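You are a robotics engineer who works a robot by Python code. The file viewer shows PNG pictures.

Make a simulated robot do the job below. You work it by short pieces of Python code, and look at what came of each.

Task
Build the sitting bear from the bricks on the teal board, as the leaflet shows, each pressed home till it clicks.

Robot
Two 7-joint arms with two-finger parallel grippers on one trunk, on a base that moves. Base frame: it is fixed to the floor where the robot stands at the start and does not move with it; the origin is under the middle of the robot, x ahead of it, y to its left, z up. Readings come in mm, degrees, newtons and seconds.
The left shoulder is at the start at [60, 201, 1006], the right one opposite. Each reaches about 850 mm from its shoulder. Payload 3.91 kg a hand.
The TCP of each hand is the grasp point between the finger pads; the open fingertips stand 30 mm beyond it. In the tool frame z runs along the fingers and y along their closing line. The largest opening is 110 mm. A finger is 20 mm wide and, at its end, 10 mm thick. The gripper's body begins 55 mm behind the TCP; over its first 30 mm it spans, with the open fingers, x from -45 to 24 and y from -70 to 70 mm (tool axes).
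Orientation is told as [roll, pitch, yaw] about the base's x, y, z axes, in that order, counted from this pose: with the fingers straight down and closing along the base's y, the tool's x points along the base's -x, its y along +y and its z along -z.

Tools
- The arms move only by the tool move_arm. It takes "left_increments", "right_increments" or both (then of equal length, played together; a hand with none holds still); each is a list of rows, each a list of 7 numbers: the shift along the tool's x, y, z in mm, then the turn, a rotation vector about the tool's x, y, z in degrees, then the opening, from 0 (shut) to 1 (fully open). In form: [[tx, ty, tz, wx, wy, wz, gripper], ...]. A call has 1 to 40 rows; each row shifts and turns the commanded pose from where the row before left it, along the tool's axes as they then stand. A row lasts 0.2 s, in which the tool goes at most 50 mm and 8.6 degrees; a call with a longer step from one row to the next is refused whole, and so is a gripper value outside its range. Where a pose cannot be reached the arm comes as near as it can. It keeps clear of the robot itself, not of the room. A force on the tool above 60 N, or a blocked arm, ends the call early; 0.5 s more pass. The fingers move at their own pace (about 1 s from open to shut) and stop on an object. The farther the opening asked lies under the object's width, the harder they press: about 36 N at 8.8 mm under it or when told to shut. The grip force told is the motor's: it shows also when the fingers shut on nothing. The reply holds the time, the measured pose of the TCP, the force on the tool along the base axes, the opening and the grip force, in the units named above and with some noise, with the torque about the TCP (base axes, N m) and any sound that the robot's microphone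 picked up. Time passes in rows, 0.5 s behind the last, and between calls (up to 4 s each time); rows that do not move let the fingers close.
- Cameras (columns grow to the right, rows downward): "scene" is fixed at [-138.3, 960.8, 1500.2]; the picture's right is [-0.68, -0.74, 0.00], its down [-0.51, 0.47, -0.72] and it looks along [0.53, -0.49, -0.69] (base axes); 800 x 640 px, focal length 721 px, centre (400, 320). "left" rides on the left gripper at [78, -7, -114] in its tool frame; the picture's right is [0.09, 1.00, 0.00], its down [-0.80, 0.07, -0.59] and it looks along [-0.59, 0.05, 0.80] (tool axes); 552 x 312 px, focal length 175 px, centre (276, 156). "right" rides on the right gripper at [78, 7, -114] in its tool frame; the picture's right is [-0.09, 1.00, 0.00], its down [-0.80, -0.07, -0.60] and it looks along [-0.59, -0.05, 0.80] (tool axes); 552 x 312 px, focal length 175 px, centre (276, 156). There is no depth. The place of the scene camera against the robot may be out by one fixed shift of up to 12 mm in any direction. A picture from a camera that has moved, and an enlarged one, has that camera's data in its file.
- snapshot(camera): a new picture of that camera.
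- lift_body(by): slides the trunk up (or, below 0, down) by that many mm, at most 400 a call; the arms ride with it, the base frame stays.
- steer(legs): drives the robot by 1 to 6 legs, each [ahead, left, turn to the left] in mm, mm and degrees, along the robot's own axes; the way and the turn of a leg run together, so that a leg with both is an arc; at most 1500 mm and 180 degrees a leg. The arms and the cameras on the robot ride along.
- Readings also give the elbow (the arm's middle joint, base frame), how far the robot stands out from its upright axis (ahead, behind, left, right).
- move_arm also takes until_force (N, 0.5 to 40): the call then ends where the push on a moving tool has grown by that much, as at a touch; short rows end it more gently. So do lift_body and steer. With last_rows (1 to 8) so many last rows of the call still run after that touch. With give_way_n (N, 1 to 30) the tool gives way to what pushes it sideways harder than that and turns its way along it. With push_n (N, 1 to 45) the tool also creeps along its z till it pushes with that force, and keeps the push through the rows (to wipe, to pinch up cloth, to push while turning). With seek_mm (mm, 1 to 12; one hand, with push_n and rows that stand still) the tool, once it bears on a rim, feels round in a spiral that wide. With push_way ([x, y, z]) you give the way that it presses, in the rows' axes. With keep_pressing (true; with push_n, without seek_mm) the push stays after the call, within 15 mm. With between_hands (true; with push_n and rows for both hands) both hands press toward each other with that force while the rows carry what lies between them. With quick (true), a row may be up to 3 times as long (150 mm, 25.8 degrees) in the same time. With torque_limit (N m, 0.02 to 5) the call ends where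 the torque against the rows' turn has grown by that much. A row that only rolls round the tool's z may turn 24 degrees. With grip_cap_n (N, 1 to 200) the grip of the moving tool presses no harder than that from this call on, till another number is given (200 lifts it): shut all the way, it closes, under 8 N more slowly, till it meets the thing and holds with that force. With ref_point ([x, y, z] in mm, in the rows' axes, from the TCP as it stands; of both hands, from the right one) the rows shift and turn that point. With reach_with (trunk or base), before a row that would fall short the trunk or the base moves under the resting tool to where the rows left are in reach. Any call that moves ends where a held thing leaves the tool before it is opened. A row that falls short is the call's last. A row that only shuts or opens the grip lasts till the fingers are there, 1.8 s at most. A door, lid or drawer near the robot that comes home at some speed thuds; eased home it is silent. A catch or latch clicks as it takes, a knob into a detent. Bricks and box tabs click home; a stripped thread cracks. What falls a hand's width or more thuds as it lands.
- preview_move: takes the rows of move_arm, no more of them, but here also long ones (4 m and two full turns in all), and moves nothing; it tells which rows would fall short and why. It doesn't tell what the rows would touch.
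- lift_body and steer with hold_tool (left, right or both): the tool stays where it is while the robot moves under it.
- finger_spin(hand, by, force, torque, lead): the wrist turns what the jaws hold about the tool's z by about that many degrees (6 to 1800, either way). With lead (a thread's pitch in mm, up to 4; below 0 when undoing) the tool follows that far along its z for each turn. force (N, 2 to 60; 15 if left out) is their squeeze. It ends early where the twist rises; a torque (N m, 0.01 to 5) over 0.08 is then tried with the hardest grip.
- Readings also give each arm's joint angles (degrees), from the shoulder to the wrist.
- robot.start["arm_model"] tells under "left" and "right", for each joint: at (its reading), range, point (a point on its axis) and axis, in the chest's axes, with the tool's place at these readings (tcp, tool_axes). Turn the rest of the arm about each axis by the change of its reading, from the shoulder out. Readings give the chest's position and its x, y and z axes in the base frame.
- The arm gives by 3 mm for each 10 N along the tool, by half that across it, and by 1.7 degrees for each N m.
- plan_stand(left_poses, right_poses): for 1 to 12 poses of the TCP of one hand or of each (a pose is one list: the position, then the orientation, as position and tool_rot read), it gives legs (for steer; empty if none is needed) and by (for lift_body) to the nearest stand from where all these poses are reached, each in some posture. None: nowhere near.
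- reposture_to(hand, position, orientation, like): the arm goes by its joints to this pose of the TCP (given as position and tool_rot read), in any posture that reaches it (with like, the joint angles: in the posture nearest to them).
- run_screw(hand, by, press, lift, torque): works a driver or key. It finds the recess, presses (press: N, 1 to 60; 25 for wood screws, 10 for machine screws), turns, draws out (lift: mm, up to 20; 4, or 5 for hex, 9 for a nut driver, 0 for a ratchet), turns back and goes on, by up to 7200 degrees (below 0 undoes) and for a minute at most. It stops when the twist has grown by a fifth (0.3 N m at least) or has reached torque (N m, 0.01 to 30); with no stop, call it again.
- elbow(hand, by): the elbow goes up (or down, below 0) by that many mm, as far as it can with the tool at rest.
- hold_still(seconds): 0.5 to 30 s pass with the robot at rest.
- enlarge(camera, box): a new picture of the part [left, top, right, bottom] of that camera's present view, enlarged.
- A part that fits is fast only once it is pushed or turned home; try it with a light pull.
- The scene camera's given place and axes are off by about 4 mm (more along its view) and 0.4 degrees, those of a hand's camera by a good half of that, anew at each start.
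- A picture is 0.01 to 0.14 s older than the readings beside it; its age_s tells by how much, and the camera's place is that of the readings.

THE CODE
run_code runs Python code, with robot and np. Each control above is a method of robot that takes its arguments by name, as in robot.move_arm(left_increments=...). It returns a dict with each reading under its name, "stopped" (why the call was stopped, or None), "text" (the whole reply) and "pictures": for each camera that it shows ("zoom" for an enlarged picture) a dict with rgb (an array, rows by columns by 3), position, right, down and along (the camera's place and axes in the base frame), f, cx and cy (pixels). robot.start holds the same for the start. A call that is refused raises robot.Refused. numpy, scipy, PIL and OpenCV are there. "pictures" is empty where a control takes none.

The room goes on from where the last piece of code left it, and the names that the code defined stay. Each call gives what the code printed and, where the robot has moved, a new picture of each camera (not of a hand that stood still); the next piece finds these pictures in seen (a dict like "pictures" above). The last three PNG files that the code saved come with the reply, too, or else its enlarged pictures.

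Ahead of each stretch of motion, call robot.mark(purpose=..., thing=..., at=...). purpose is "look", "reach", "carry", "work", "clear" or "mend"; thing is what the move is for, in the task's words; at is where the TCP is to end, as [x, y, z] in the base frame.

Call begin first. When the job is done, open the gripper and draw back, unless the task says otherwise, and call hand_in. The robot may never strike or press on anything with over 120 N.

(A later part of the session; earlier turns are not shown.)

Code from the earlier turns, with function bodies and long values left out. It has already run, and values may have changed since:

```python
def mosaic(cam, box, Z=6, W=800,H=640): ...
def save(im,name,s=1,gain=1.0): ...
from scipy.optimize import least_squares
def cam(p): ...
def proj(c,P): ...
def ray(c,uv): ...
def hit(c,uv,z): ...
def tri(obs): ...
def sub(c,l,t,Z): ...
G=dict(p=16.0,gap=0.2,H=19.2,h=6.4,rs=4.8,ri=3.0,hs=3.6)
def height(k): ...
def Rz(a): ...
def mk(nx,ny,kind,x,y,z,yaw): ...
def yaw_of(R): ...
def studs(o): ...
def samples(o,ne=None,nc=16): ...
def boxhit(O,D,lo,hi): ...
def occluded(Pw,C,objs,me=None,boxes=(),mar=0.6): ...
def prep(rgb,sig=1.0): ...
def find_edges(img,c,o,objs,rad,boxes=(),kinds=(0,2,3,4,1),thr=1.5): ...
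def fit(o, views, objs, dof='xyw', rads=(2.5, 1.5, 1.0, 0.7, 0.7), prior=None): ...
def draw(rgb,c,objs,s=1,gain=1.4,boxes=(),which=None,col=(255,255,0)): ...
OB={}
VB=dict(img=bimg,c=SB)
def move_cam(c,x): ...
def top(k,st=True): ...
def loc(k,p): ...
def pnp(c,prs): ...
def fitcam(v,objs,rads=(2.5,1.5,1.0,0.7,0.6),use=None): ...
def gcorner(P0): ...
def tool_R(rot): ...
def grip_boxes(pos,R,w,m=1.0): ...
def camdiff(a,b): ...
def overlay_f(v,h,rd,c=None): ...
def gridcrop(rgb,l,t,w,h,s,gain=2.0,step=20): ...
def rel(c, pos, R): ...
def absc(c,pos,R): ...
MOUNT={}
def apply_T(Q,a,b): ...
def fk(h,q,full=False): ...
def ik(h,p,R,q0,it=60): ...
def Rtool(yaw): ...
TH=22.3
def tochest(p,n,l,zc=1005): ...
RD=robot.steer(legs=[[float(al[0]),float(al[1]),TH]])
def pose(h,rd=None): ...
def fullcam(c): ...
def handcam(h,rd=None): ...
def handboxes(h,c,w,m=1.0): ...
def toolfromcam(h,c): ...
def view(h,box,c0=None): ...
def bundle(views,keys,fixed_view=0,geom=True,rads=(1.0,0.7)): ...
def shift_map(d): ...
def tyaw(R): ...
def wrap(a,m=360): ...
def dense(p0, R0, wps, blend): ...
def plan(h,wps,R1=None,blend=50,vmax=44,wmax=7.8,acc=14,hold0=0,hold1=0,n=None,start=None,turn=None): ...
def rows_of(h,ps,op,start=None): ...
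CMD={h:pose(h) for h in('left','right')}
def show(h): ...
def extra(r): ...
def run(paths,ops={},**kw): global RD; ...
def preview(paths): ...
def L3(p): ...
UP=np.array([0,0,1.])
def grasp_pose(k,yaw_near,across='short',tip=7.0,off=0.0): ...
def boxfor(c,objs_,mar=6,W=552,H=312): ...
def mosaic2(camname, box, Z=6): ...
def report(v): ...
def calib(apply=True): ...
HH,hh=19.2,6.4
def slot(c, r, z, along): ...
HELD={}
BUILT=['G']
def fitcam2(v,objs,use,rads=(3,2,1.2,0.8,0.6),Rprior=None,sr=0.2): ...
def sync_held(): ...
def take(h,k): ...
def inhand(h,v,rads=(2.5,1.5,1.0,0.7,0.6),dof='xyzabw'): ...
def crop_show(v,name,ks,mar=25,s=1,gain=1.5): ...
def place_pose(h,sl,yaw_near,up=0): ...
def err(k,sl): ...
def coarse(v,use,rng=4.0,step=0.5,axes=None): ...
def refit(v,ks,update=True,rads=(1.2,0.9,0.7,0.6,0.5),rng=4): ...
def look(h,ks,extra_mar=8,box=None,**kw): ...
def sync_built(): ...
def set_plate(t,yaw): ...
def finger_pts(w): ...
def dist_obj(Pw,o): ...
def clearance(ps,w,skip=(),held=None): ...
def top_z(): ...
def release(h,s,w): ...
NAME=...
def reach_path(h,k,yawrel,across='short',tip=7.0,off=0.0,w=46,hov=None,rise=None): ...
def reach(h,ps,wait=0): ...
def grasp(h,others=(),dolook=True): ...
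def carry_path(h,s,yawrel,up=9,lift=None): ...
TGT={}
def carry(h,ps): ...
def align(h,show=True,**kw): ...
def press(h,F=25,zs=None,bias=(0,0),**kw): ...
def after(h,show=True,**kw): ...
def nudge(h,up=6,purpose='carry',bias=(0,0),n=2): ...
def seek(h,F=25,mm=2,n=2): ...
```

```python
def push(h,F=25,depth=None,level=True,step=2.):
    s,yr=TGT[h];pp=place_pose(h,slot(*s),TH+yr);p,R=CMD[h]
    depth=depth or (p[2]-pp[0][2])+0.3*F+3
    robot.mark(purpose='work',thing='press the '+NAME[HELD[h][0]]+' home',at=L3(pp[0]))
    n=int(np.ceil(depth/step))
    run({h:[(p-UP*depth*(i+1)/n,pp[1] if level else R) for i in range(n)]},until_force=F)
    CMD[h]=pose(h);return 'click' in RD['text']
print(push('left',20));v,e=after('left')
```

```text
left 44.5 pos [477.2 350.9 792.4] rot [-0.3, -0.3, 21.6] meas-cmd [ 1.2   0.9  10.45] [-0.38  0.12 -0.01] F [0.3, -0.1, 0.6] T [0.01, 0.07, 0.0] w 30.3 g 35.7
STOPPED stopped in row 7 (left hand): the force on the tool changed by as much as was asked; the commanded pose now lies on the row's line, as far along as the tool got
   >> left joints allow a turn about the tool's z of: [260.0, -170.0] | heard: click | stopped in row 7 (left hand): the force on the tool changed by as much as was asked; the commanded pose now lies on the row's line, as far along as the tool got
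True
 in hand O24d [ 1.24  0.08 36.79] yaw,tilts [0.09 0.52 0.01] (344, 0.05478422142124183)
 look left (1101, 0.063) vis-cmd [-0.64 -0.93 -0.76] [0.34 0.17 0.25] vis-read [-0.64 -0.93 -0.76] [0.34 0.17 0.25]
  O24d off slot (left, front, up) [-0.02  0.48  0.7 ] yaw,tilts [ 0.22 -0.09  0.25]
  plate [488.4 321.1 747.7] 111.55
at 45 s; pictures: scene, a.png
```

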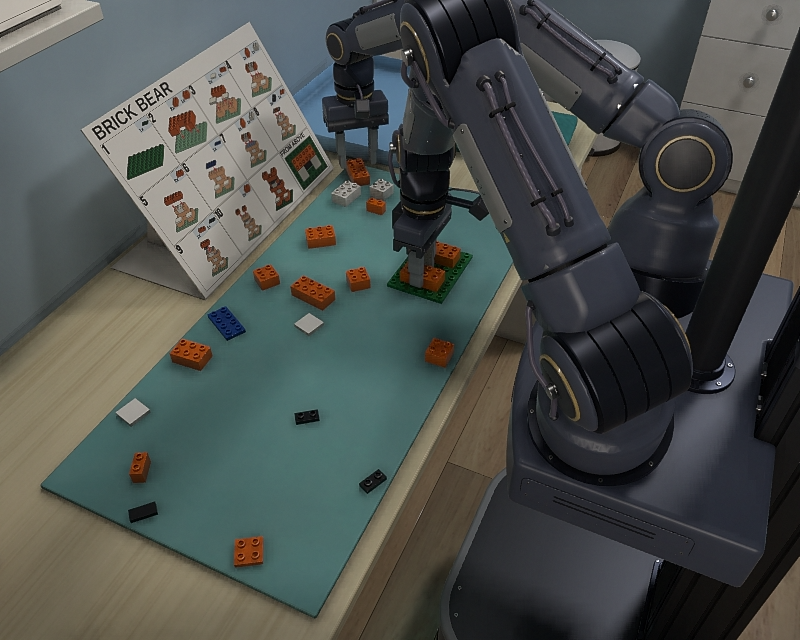

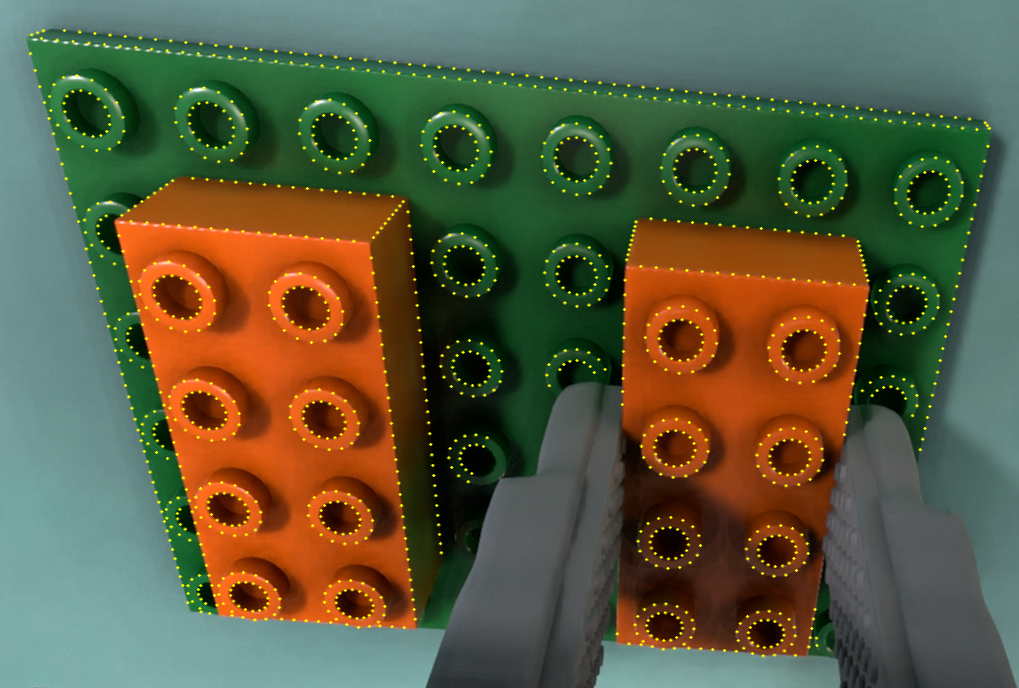

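```python
print(G)
vL=v
vS=mosaic2('scene',[375,225,485,310]);vS['c']=dict(vS['c'],R=VB['c']['R'],t=VB['c']['t']);vS['boxes']=handboxes('left',absc(MOUNT['left'],*CMD['left']),30,2)
sv=dict(OB['O24d']);t,R=slot(1.5,2.5,hh,'v');OB['O24d'].update(t=t,R=R)
ks=['G','O24b','O24d'];objs=list(OB.values())
t,R=slot(0,0,0,'u')
vL['c']=fullc=dict(vL['c']);tt,RR=CMD['left'];c_=absc(MOUNT['left'],tt,RR);vL['c'].update(R=c_['R'],t=c_['t']);vL['held']={}
print(fitcam2(vL,objs,[OB[k] for k in ks],rads=(1.2,.8,.6)))
d=coarse(vS,[OB[k] for k in ks],3);vS['c']=dict(vS['c'],t=vS['c']['t']-d);print(d,fitcam(vS,objs,rads=(1,.7,.6),use=[OB[k] for k in ks]))
# residual per edge kind
for vv in (vL,vS):
  for k in ks:
    o=OB[k];idx,E,n,w=find_edges(vv['img'],vv['c'],o,objs,0.6,vv['boxes']);P_,T_,K_=samples(o);Pw=P_[idx]@o['R'].T+o['t']
    sc=vv['c']['f']/((Pw-vv['c']['t'])@vv['c']['R'][2]);r=((E-proj(vv['c'],Pw))*n).sum(1)/sc
    print(k,{int(kk):(int((K_[idx]==kk).sum()),round(float(np.median(r[K_[idx]==kk])),2)) for kk in np.unique(K_[idx])})
gk=['gap','H','h','rs','ri','hs'];Gsave=dict(G)
for views in ([vL],[vS],[vL,vS]):
  G.update(Gsave);dz=0
  for it in range(3):
    obs=[(i,k)+find_edges(vv['img'],vv['c'],OB[k],objs,0.5,vv['boxes']) for i,vv in enumerate(views) for k in ks]
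    G0=dict(G);c0=[vv['c'] for vv in views]
    def res(x):
        for i,g_ in enumerate(gk): G[g_]=G0[g_]+x[i]
        out=[]
        for i,k,idx,E,n,w in obs:
            o=OB[k];c=move_cam(c0[i],x[7+6*i:13+6*i]);Pw=samples(o)[0][idx]@o['R'].T+o['t']+UP*(x[6] if k!='G' else 0)
            out.append(((proj(c,Pw)-E)*n).sum(1)/(c['f']/((Pw-c['t'])@c['R'][2]))*w)
        return np.concatenate(out+[x*0.05])
    s=least_squares(res,np.zeros(7+6*len(views)),loss='cauchy',f_scale=0.1);res(s.x);dz+=s.x[6]
    for k in ks[1:]: OB[k]['t']=OB[k]['t']+UP*s.x[6]
    for i,vv in enumerate(views): vv['c']=move_cam(c0[i],s.x[7+6*i:13+6*i])
  print({k:round(float(a),2) for k,a in G.items()},'stack',hh+dz,np.median(np.abs(s.fun)))
  for k in ks[1:]: OB[k]['t']=OB[k]['t']-UP*dz
Gnew=dict(G);G.update(Gsave);OB['O24d'].update(sv)
save(vS['rgb'],'a.png',2,1.6)
```

```text
{'p': 16.0, 'gap': np.float64(0.6106995337496518), 'H': np.float64(18.563244018360482), 'h': np.float64(5.771878791674241), 'rs': np.float64(4.599848423777374), 'ri': np.float64(2.8204954702629195), 'hs': np.float64(4.295249135976442)}
(1439, 0.066)
[-0.5 -1.  -0. ] (1163, np.float64(0.04713166529193079))
G {0: (134, -0.03), 1: (63, 0.08), 2: (6, 0.02), 3: (255, 0.03), 4: (241, 0.11)}
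O24b {0: (86, 0.06), 1: (46, 0.14), 2: (18, -0.11), 3: (126, 0.06), 4: (128, 0.08)}
O24d {0: (50, 0.11), 1: (15, 0.14), 2: (18, 0.1), 3: (127, 0.04), 4: (128, 0.07)}
G {0: (145, 0.0), 1: (110, 0.03), 2: (9, 0.01), 3: (236, 0.01), 4: (246, 0.06)}
O24b {0: (35, 0.02), 1: (23, 0.12), 2: (18, -0.07), 3: (65, 0.0), 4: (64, 0.07)}
O24d {0: (45, 0.05), 1: (26, 0.11), 2: (27, -0.05), 3: (57, 0.03), 4: (57, 0.05)}
{'p': 16.0, 'gap': 0.52, 'H': 18.83, 'h': 6.12, 'rs': 4.64, 'ri': 2.92, 'hs': 4.21} stack 6.510841127433558 0.044790326215755634
{'p': 16.0, 'gap': 0.49, 'H': 18.79, 'h': 5.85, 'rs': 4.62, 'ri': 2.89, 'hs': 4.3} stack 6.280436851949878 0.0376209213276216
{'p': 16.0, 'gap': 0.5, 'H': 18.67, 'h': 5.89, 'rs': 4.64, 'ri': 2.91, 'hs': 4.27} stack 6.435140273722789 0.0439646153848846
at 45 s; pictures: a.png
```

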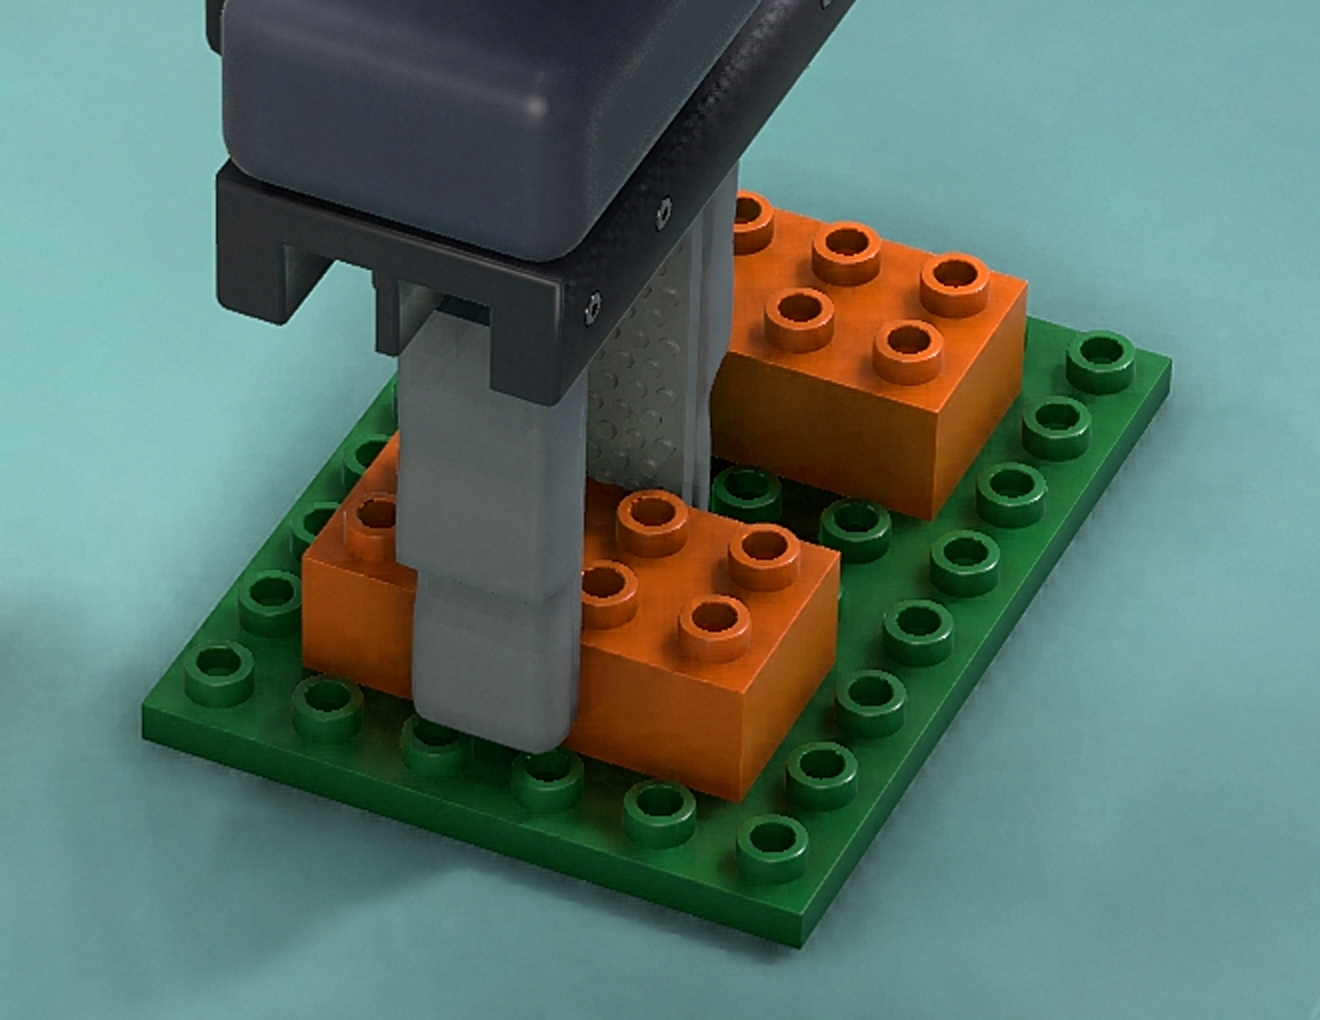

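```python
G.update(gap=0.45,H=18.8,h=6.0,rs=4.65,ri=2.92,hs=4.25)
v=look('left',BUILT,update=False);err('O24d',slot(*TGT['left'][0]))
def sceneview(ks,mar=4):
    c=dict(VB['c'],f=720.6,cx=400.,cy=320.)
    v=mosaic2('scene',boxfor(c,[OB[k] for k in ks],mar,800,640));v['c']=dict(v['c'],R=c['R'],t=c['t'])
    v['boxes']=sum([handboxes(h,absc(MOUNT[h],*CMD[h]),RD[h+'_width'],1.5) for h in('left','right')],[])
    for h in('left','right'):
        t,R=CMD[h];v['boxes']+=[(R,t,[-48,-75,-130],[28,75,-53]),(R,t,[-45,-45,-260],[45,45,-120]),(R,t,[50,-30,-150],[110,30,-95])]
    return v
def fit_scene(vS,ks,rng=3):
    objs=list(OB.values());use=[OB[k] for k in ks]
    d=coarse(vS,use,rng);vS['c']=dict(vS['c'],t=vS['c']['t']-d)
    for rad in(1,.7,.6):
        c0=vS['c'];L=[]
        for o in use:
            idx,E,n,w=find_edges(vS['img'],c0,o,objs,rad,vS['boxes'])
            if len(idx): L.append((samples(o)[0][idx]@o['R'].T+o['t'],E,n,w))
        Pw,E,n,w=[np.concatenate(a) for a in zip(*L)];piv=OB['G']['t'];sc=c0['f']/((Pw-c0['t'])@c0['R'][2])
        def mv(x):
            Q=Rz(x[2]);return dict(c0,R=c0['R']@Q.T,t=piv+Q@(c0['t']-piv)+[x[0],x[1],0])
        s=least_squares(lambda x:((proj(mv(x),Pw)-E)*n).sum(1)/sc*w,np.zeros(3),loss='cauchy',f_scale=0.15);vS['c']=mv(s.x)
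    return len(w),round(float(np.median(np.abs(s.fun))),3)
vS=sceneview(BUILT+['O24d']);print(fit_scene(vS,BUILT))
print(fit(OB['O24d'],[v,vS],list(OB.values()),dof='xyzabw',rads=(1,.7,.5)));err('O24d',slot(*TGT['left'][0]))
crop_show(vS,'a.png',BUILT+['O24d'],5,2)
```

```text
in hand O24d [ 0.95  0.06 37.36] yaw,tilts [ 0.05  0.37 -0.09] (328, 0.054876619287281825)
 look left (1058, 0.047) vis-cmd [-0.07  0.05  0.25] [-0.07 -0.01 -0.03] vis-read [-0.07  0.05 -0.52] [0.27 0.16 0.05]
  O24d off slot (left, front, up) [-0.01  0.24  0.39] yaw,tilts [0.15 0.07 0.12]
(927, 0.048)
(522, 0.0556669743663798)
  O24d off slot (left, front, up) [ 0.02 -0.04  0.11] yaw,tilts [ 0.13  0.01 -0.16]
at 45 s; pictures: a.png
```

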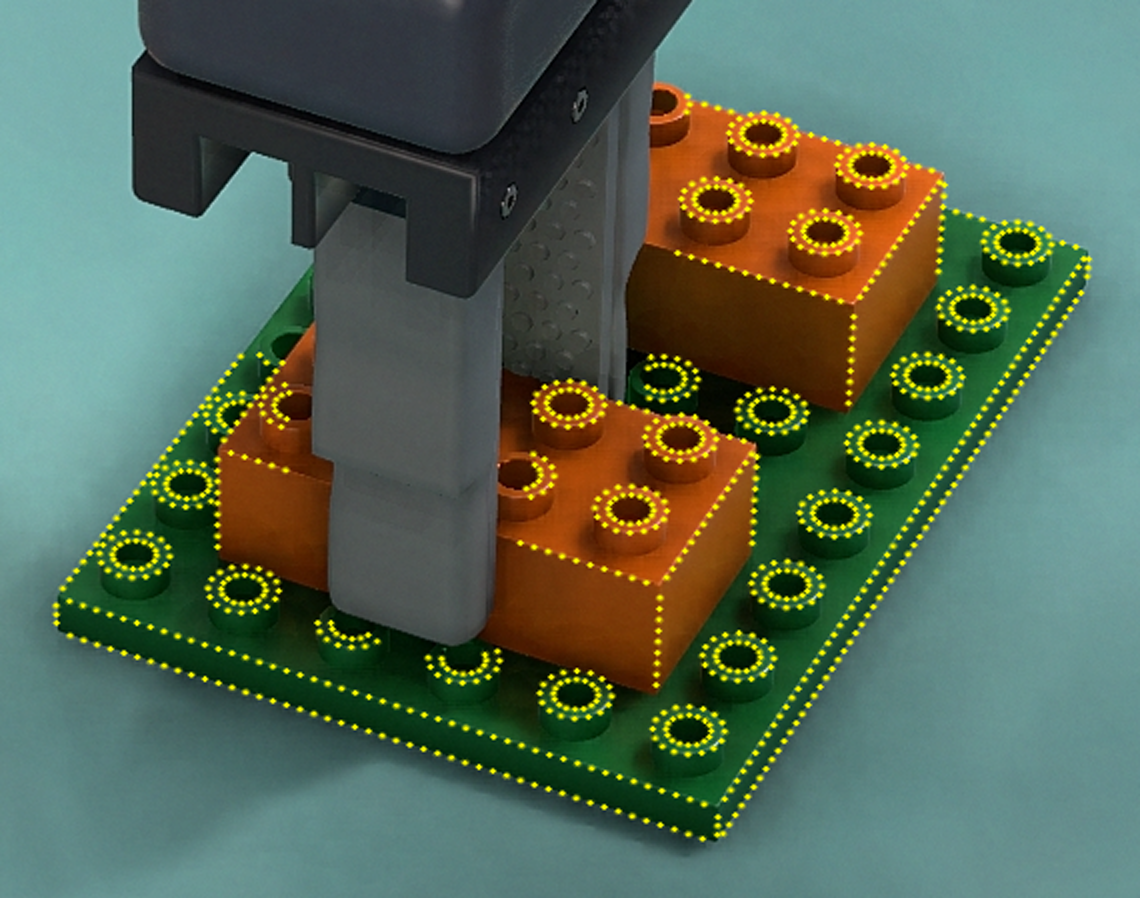

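```python
SCAM=dict(VB['c'])
def plate_from_scene(vS,ks,rng=4):
    r=fit_scene(vS,ks,rng);c=vS['c'];Q=SCAM['R'].T@c['R'];g=OB['G']
    t=Q@(g['t']-c['t'])+SCAM['t'];old=g['t'].copy();y0=yaw_of(g['R'])
    set_plate(t,yaw_of(Q@g['R']));vS['c']=dict(c,R=SCAM['R'],t=SCAM['t'])
    print(' plate by scene',r,'moved',(g['t']-old).round(2),round(yaw_of(g['R'])-y0,2),'now',g['t'].round(1),round(yaw_of(g['R']),2))
def align(h,scene=True,show=True,rng=4,use=None,dof='xyzabw'):
    k=HELD[h][0];sync_held();ks=use or BUILT
    if scene: vS=sceneview(BUILT+[k]);plate_from_scene(vS,BUILT)
    v=look(h,ks,rng=rng);sl=slot(*TGT[h][0]);e=err(k,sl)
    if scene:
        vS['boxes'][:5]=handboxes('left',absc(MOUNT['left'],*CMD['left']),RD['left_width'],1.0)
        vS['boxes'][5:10]=handboxes('right',absc(MOUNT['right'],*CMD['right']),RD['right_width'],1.0)
        r=fit(OB[k],[v,vS],list(OB.values()),dof=dof,rads=(1,.7,.5));take(h,k);print(' joint',r,'in hand',HELD[h][1].round(2));e=err(k,sl)
    if show:
        crop_show(v,'a.png',ks+[k],5,1)
        if scene: crop_show(vS,'b.png',BUILT+[k],5,1.5)
    return e
release('left',(1.5,2.5,hh,'v'),44)
ps=reach_path('left','O22c',-89);preview({'left':ps})
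```

```text
left 45.5 pos [476.3 351.8 790.3] rot [-0.1, -0.3, 22.1] meas-cmd [-0.9   0.9  -1.34] [-0.15 -0.09  0.42] F [-0.4, -0.2, 0.3] T [0.02, -0.02, 0.04] w 44.5 g 0.2
   >> left joints allow a turn about the tool's z of: [260.0, -170.0]
O22c yawrel -89.0 rows 16 path clear (6.9, 'O24d', 0) grasp clear (1000000000.0, None, None)
every row is in reach
at 46 s; pictures: scene, left
```

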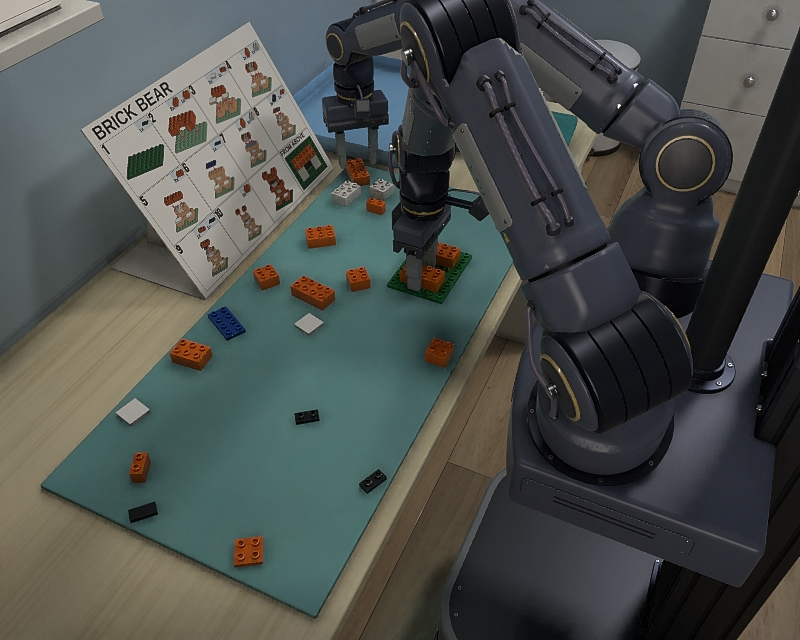

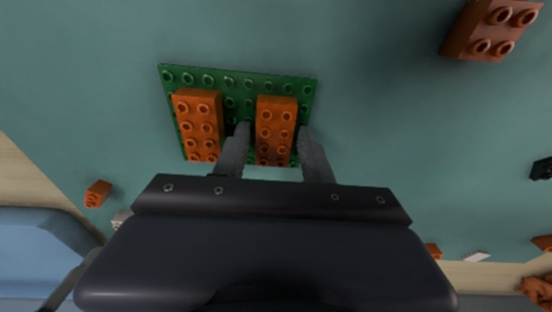

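```python
reach('left',ps)
grasp('left')
ps=carry_path('left',(3.5,3.5,hh,'u'),-90,up=26);preview({'left':ps})
```

```text
left 49.2 pos [340.9 445.1 807.7] rot [-0.1, 0.0, -66.1] meas-cmd [-1.51  1.08 -1.14] [-0.04  0.09  0.6 ] F [-0.4, 0.3, -0.4] T [0.02, 0.05, 0.02] w 46.4 g 0.1
   >> left joints allow a turn about the tool's z of: [180.0, -290.0]
 look left (217, 0.058) vis-cmd [-2.51  0.8  -1.24] [-0.02 -0.02  0.58] vis-read [-1.   -0.28 -0.11] [ 0.02 -0.11 -0.02]
left 50.7 pos [342.6 443.1 784.6] rot [0.1, -0.1, -66.7] meas-cmd [ 0.19 -0.92 -0.14] [-0.05 -0.13  0.  ] F [-0.5, -0.5, 0.4] T [0.01, -0.02, 0.05] w 30.5 g 36.6
   >> left joints allow a turn about the tool's z of: [180.0, -290.0]
O22c yawrel -90.8 rows 9 path clear (10.6, 'O24d', 7) fingers at home (2.9, 'G', 0) open (2.9, 'G', 0)
every row is in reach
at 51 s; pictures: scene, left, a.png
```

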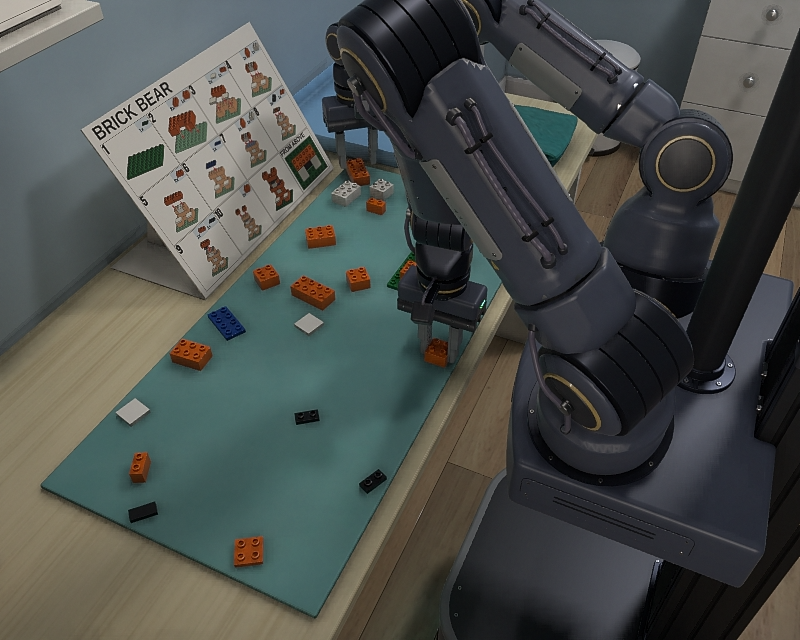

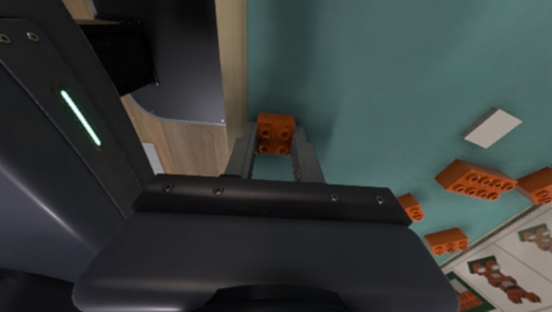

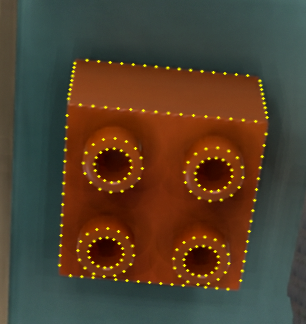

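```python
carry('left',ps)
e=align('left')
```

```text
left 53.0 pos [503.5 324.8 819. ] rot [0.1, -0.3, -68.4] meas-cmd [ 0.27 -2.14  1.86] [-0.24 -0.2   0.06] F [-0.4, 0.6, 0.1] T [0.04, 0.0, 0.01] w 30.5 g 36.4
   >> left joints allow a turn about the tool's z of: [170.0, -260.0]
 plate by scene (1391, 0.055) moved [-0.57  0.01  0.  ] 0.45 now [487.8 321.1 747.7] 111.99
 in hand O22c [ 0.53 -0.   36.8 ] yaw,tilts [-0.83 -0.12 -0.31] (195, 0.04740699603418621)
 look left (1238, 0.067) vis-cmd [-0.58 -1.59  1.56] [-0.06 -0.28  0.03] vis-read [-0.85  0.55 -0.3 ] [ 0.18 -0.07 -0.03]
  O22c off slot (left, front, up) [-1.18  0.46 27.77] yaw,tilts [-1.25  0.27  0.08]
 joint (358, 0.06098834332366151) in hand [ 0.48 -0.03 36.98]
  O22c off slot (left, front, up) [-1.23  0.49 27.58] yaw,tilts [-1.34  0.16  0.23]
at 53 s; pictures: scene, left, a.png, b.png
```

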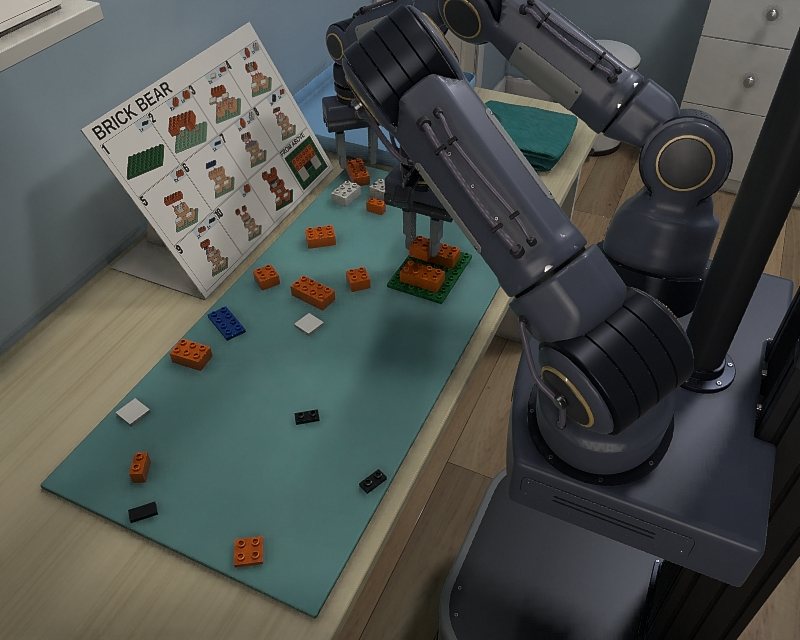

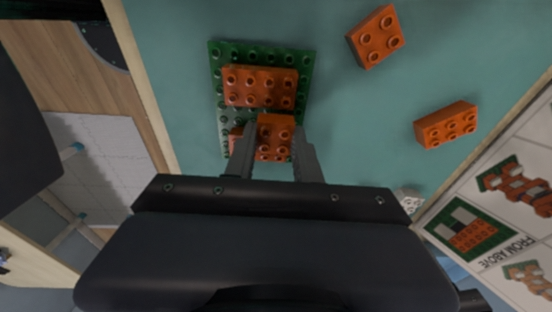

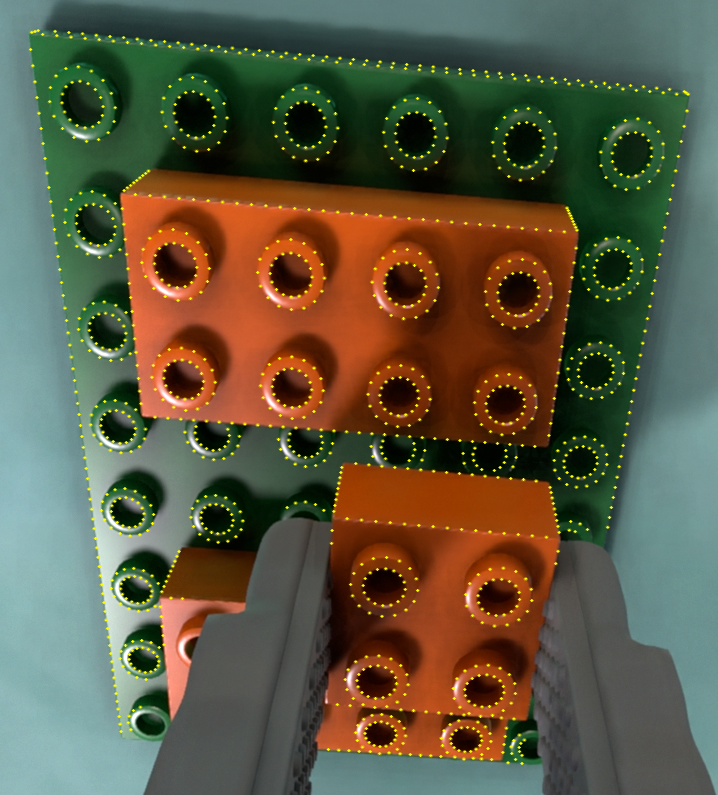

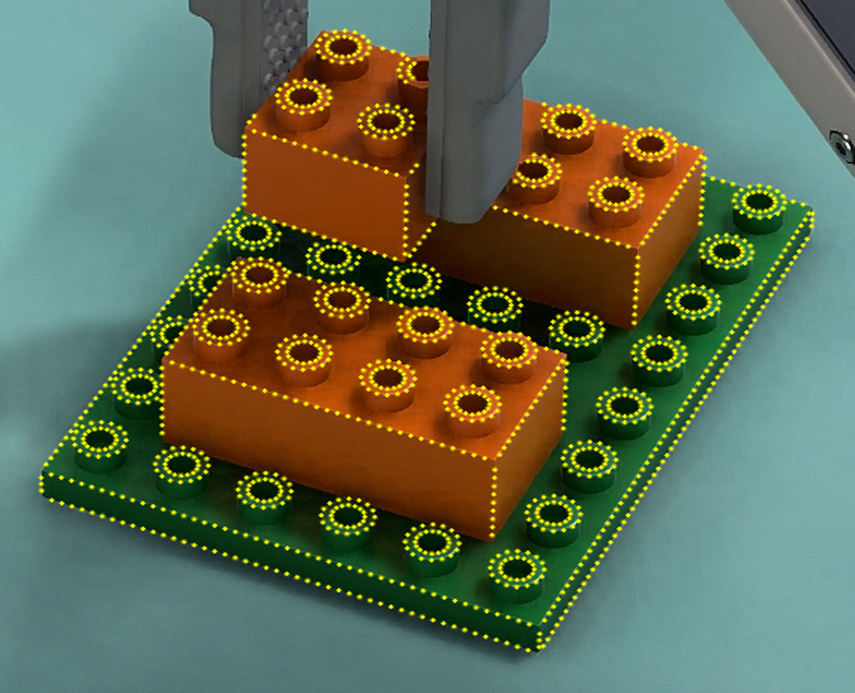

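```python
nudge('left',up=21)
e=align('left',show=False)
```

```text
left 53.9 pos [504.  325.1 810.1] rot [0.5, 0.0, -67.5] meas-cmd [ 1.44 -1.42 -2.01] [ 0.01 -0.03 -0.42] F [0.1, -0.8, -0.1] T [0.01, -0.03, 0.05] w 30.5 g 35.7
   >> left joints allow a turn about the tool's z of: [170.0, -250.0]
 plate by scene (1354, 0.053) moved [-0.  0.  0.] -0.0 now [487.8 321.1 747.7] 111.99
 in hand O22c [ 0.44  0.05 36.9 ] yaw,tilts [-0.84 -0.23 -0.2 ] (195, 0.05075600503079115)
 look left (1219, 0.067) vis-cmd [ 0.06 -0.37 -1.29] [ 0.15 -0.16 -0.33] vis-read [-1.38  1.04  0.72] [ 0.14 -0.13  0.09]
  O22c off slot (left, front, up) [-0.36 -0.14 19.79] yaw,tilts [-0.24  0.14 -0.48]
 joint (357, 0.05490891872980635) in hand [ 0.37  0.01 37.08]
  O22c off slot (left, front, up) [-0.43 -0.1  19.61] yaw,tilts [-0.27  0.07 -0.34]
at 54 s; pictures: scene, left, 370_zoom.png, 371_zoom.png, 372_zoom.png
```

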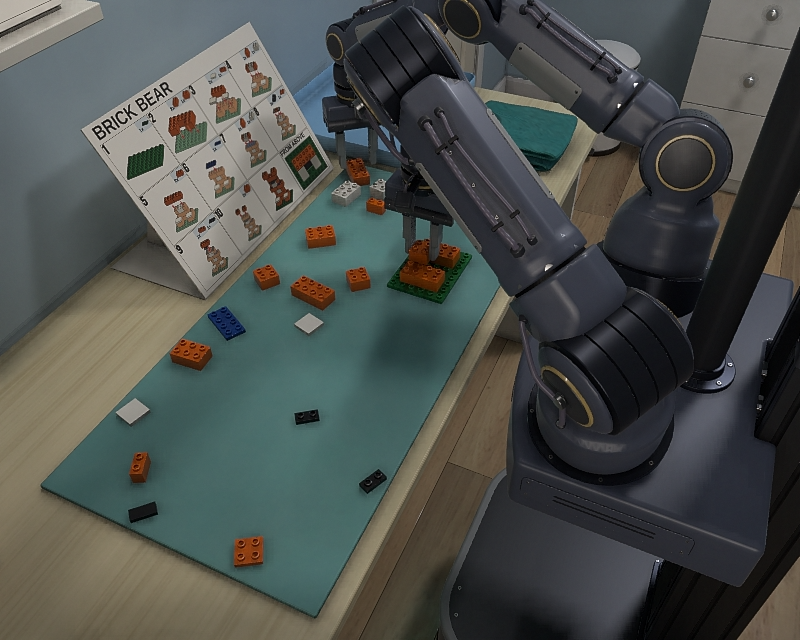

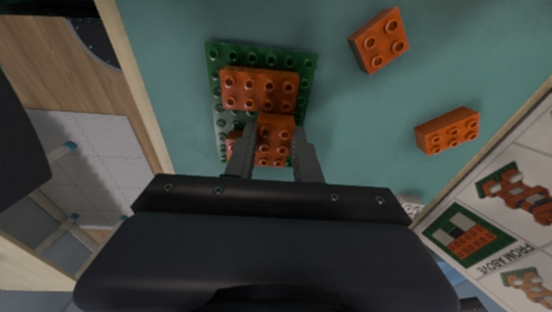

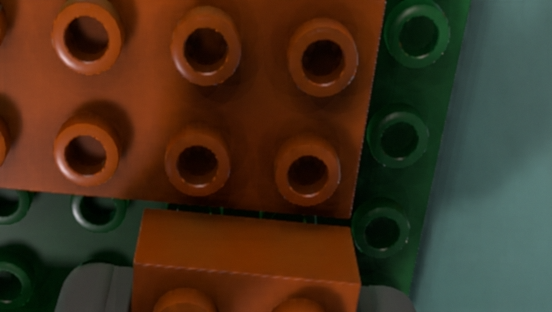

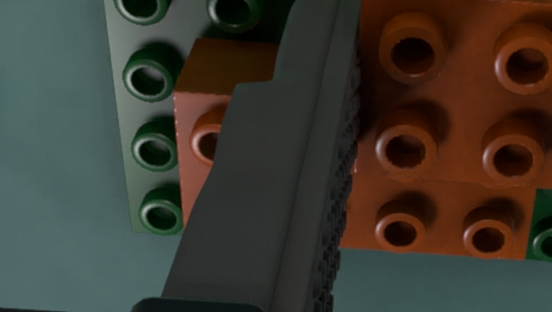

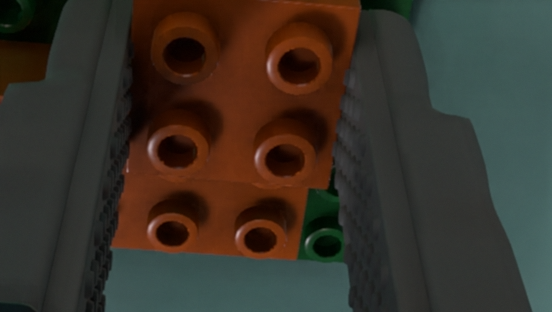

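```python
def lower(h,zs,F=8,bias=(0,0),still=1):
    s,yr=TGT[h];pp=place_pose(h,slot(*s),TH+yr);b=OB['G']['R']@[bias[0],bias[1],0]
    robot.mark(purpose='carry',thing=NAME[HELD[h][0]],at=L3(pp[0]+UP*zs[-1]))
    run({h:[(pp[0]+b+UP*z,pp[1]) for z in list(zs)+[zs[-1]]*still]},until_force=F)
    if RD['stopped']: CMD[h]=pose(h)
def tiny(): save(np.zeros((8,8,3),np.uint8),'z.png')
lower('left',[19.4,17,13,9,6.5])
e=align('left')
```

```text
left 55.3 pos [502.2 327.1 798.8] rot [0.4, 0.1, -67.0] meas-cmd [-0.39  0.56  1.09] [-0.03 -0.08  0.14] F [-0.4, 0.0, -0.2] T [-0.05, 0.0, -0.05] w 30.5 g 36.3
   >> left joints allow a turn about the tool's z of: [170.0, -250.0]
 plate by scene (1341, 0.056) moved [-0.27  0.52  0.  ] 0.21 now [487.5 321.6 747.7] 112.2
 in hand O22c [ 0.48  0.02 36.79] yaw,tilts [-0.84 -0.3  -0.26] (169, 0.057941391245778844)
 look left (1233, 0.064) vis-cmd [-0.58  0.95  0.72] [ 0.08 -0.28  0.21] vis-read [-0.19  0.39 -0.37] [ 0.11 -0.2   0.07]
  O22c off slot (left, front, up) [ 0.54 -0.06  7.51] yaw,tilts [ 0.03  0.17 -0.37]
 joint (303, 0.0653413626662022) in hand [ 0.21 -0.02 37.14]
  O22c off slot (left, front, up) [ 0.27 -0.03  7.16] yaw,tilts [-0.03  0.34 -0.23]
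at 55 s; pictures: scene, left, a.png, b.png
```

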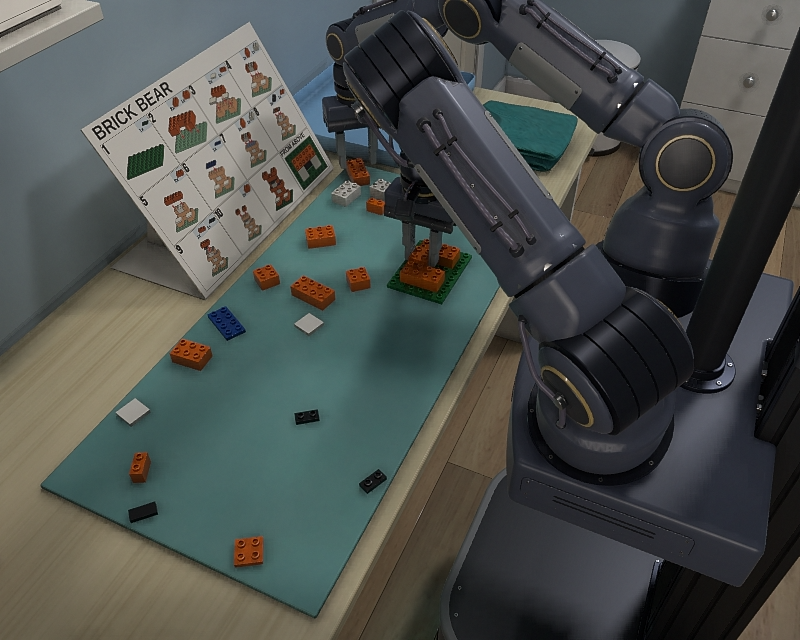

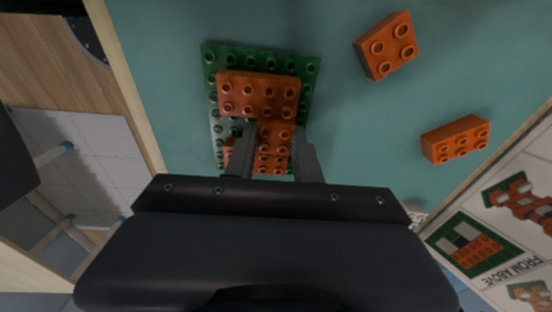

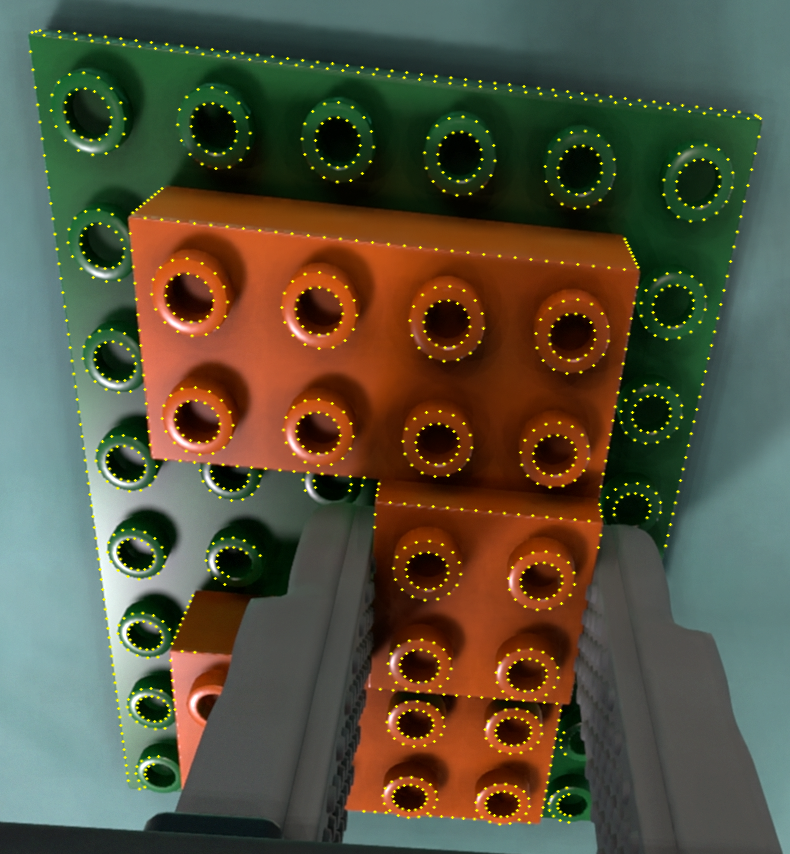

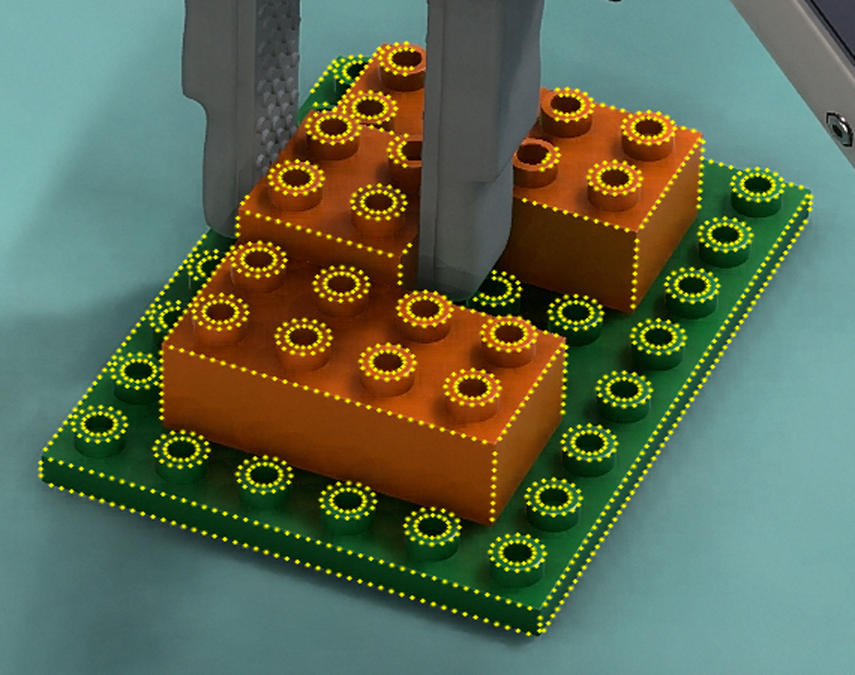

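```python
print(push('left',20,level=False));e=align('left')
```

```text
left 57.4 pos [503.  326.7 795.3] rot [0.4, 0.1, -67.0] meas-cmd [ 0.99 -0.79 13.03] [-0.11  0.2  -0.07] F [0.3, -0.6, 3.1] T [-0.02, 0.03, -0.02] w 30.5 g 36.1
STOPPED stopped in row 8 (left hand): the force on the tool changed by as much as was asked; the commanded pose now lies on the row's line, as far along as the tool got
   >> left joints allow a turn about the tool's z of: [170.0, -250.0] | stopped in row 8 (left hand): the force on the tool changed by as much as was asked; the commanded pose now lies on the row's line, as far along as the tool got
False
 plate by scene (1354, 0.054) moved [-0.04 -0.32  0.  ] 0.01 now [487.5 321.3 747.7] 112.21
 in hand O22c [ 0.41  0.07 36.85] yaw,tilts [-0.77 -0.37 -0.12] (167, 0.05506768054010044)
 look left (1243, 0.063) vis-cmd [-0.14  0.14  0.19] [ 0.15 -0.26  0.06] vis-read [-0.14  0.14  0.19] [ 0.15 -0.26  0.06]
  O22c off slot (left, front, up) [-0.16 -0.86  4.51] yaw,tilts [ 0.09  0.22 -0.59]
 joint (298, 0.06424225981023632) in hand [ 0.21  0.07 37.12]
  O22c off slot (left, front, up) [-0.36 -0.86  4.24] yaw,tilts [ 0.02  0.35 -0.5 ]
at 57 s; pictures: scene, left, a.png, b.png
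```

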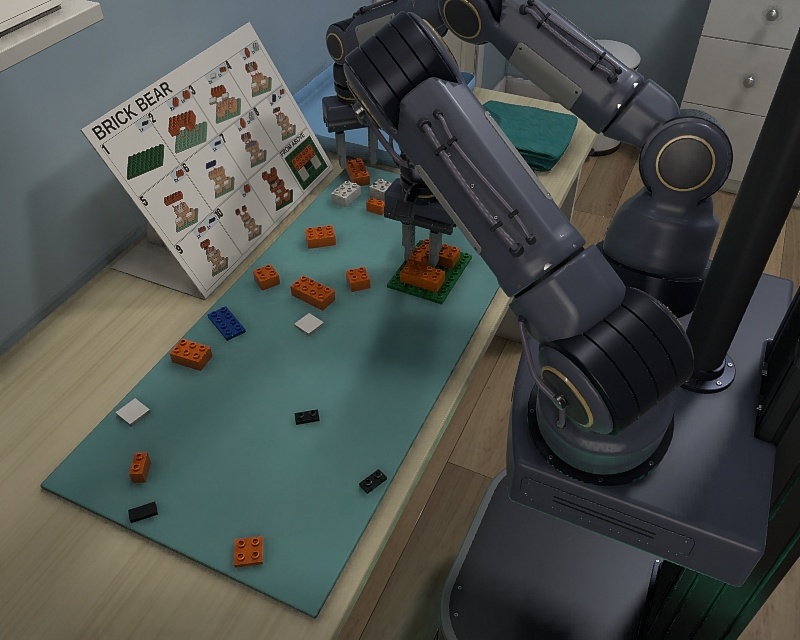

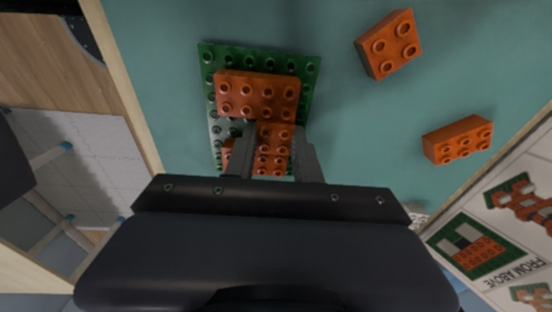

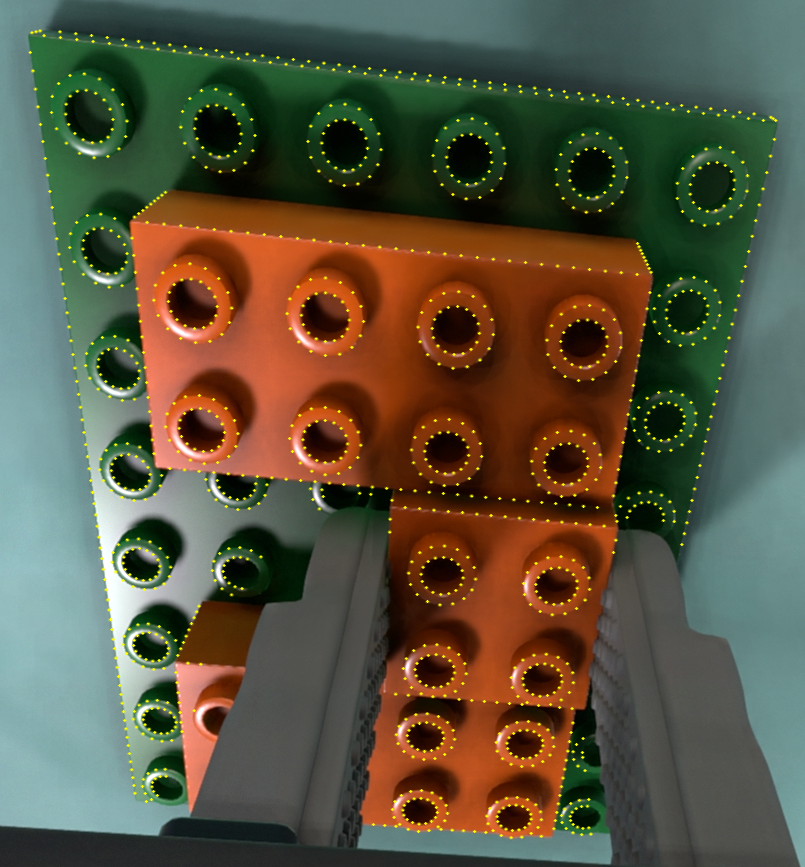

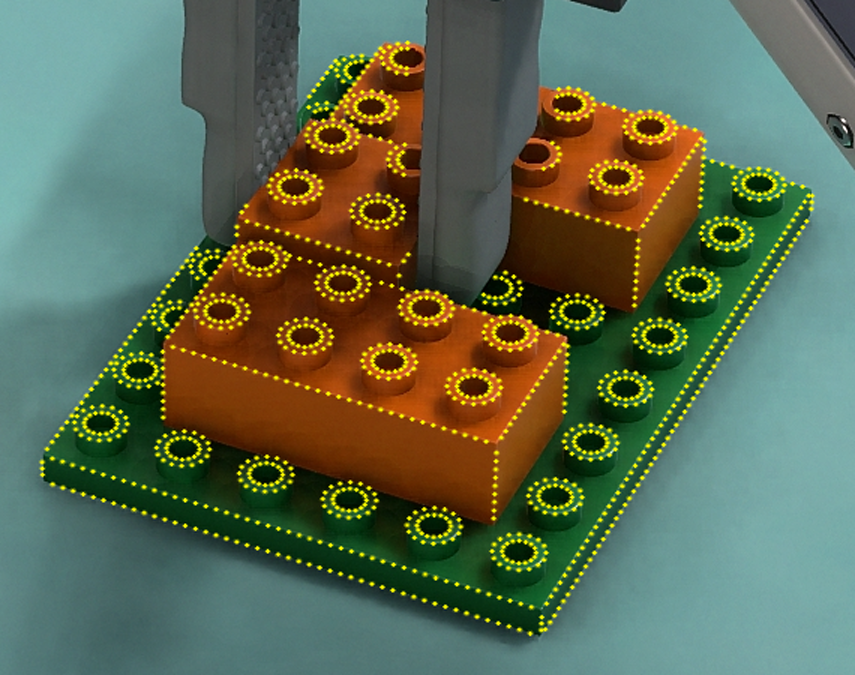

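```python
def slide(h,gain=1.3,down=0.4,n=3,purpose='work'):
    s,yr=TGT[h];pp=place_pose(h,slot(*s),TH+yr);p,R=CMD[h];d=np.r_[(pp[0]-p)[:2]*gain,-down]
    robot.mark(purpose=purpose,thing='press the '+NAME[HELD[h][0]]+' home',at=L3(pp[0]))
    run({h:[(p+d*(i+1)/n,R) for i in range(n)]+[(p+d,R)]})
slide('left');e=align('left',show=False);tiny()
```

```text
left 58.3 pos [502.5 327.5 793.8] rot [0.3, 0.2, -67.0] meas-cmd [ 0.35  0.76 -1.29] [-0.1   0.4  -0.06] F [0.4, 0.5, -1.4] T [0.03, 0.01, 0.02] w 30.5 g 35.6
   >> left joints allow a turn about the tool's z of: [170.0, -250.0]
 plate by scene (1336, 0.054) moved [-0.4   0.37  0.  ] 0.16 now [487.1 321.7 747.7] 112.37
 in hand O22c [ 0.43  0.   36.85] yaw,tilts [-0.78 -0.31 -0.29] (167, 0.05120689276443436)
 look left (1232, 0.066) vis-cmd [-0.53  0.36 -0.35] [0.01 0.09 0.02] vis-read [-0.87 -0.4   0.94] [ 0.11 -0.3   0.08]
  O22c off slot (left, front, up) [0.05 0.08 3.76] yaw,tilts [-0.07  0.12 -0.33]
 joint (295, 0.05666783664835297) in hand [ 0.26  0.04 37.09]
  O22c off slot (left, front, up) [-0.12  0.04  3.52] yaw,tilts [-0.1   0.21 -0.41]
at 58 s; pictures: scene, z.png
```

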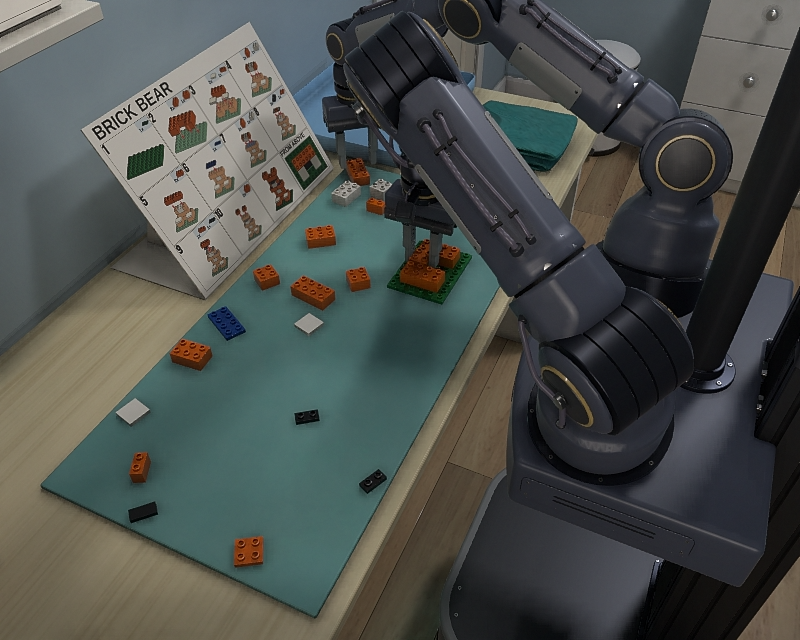

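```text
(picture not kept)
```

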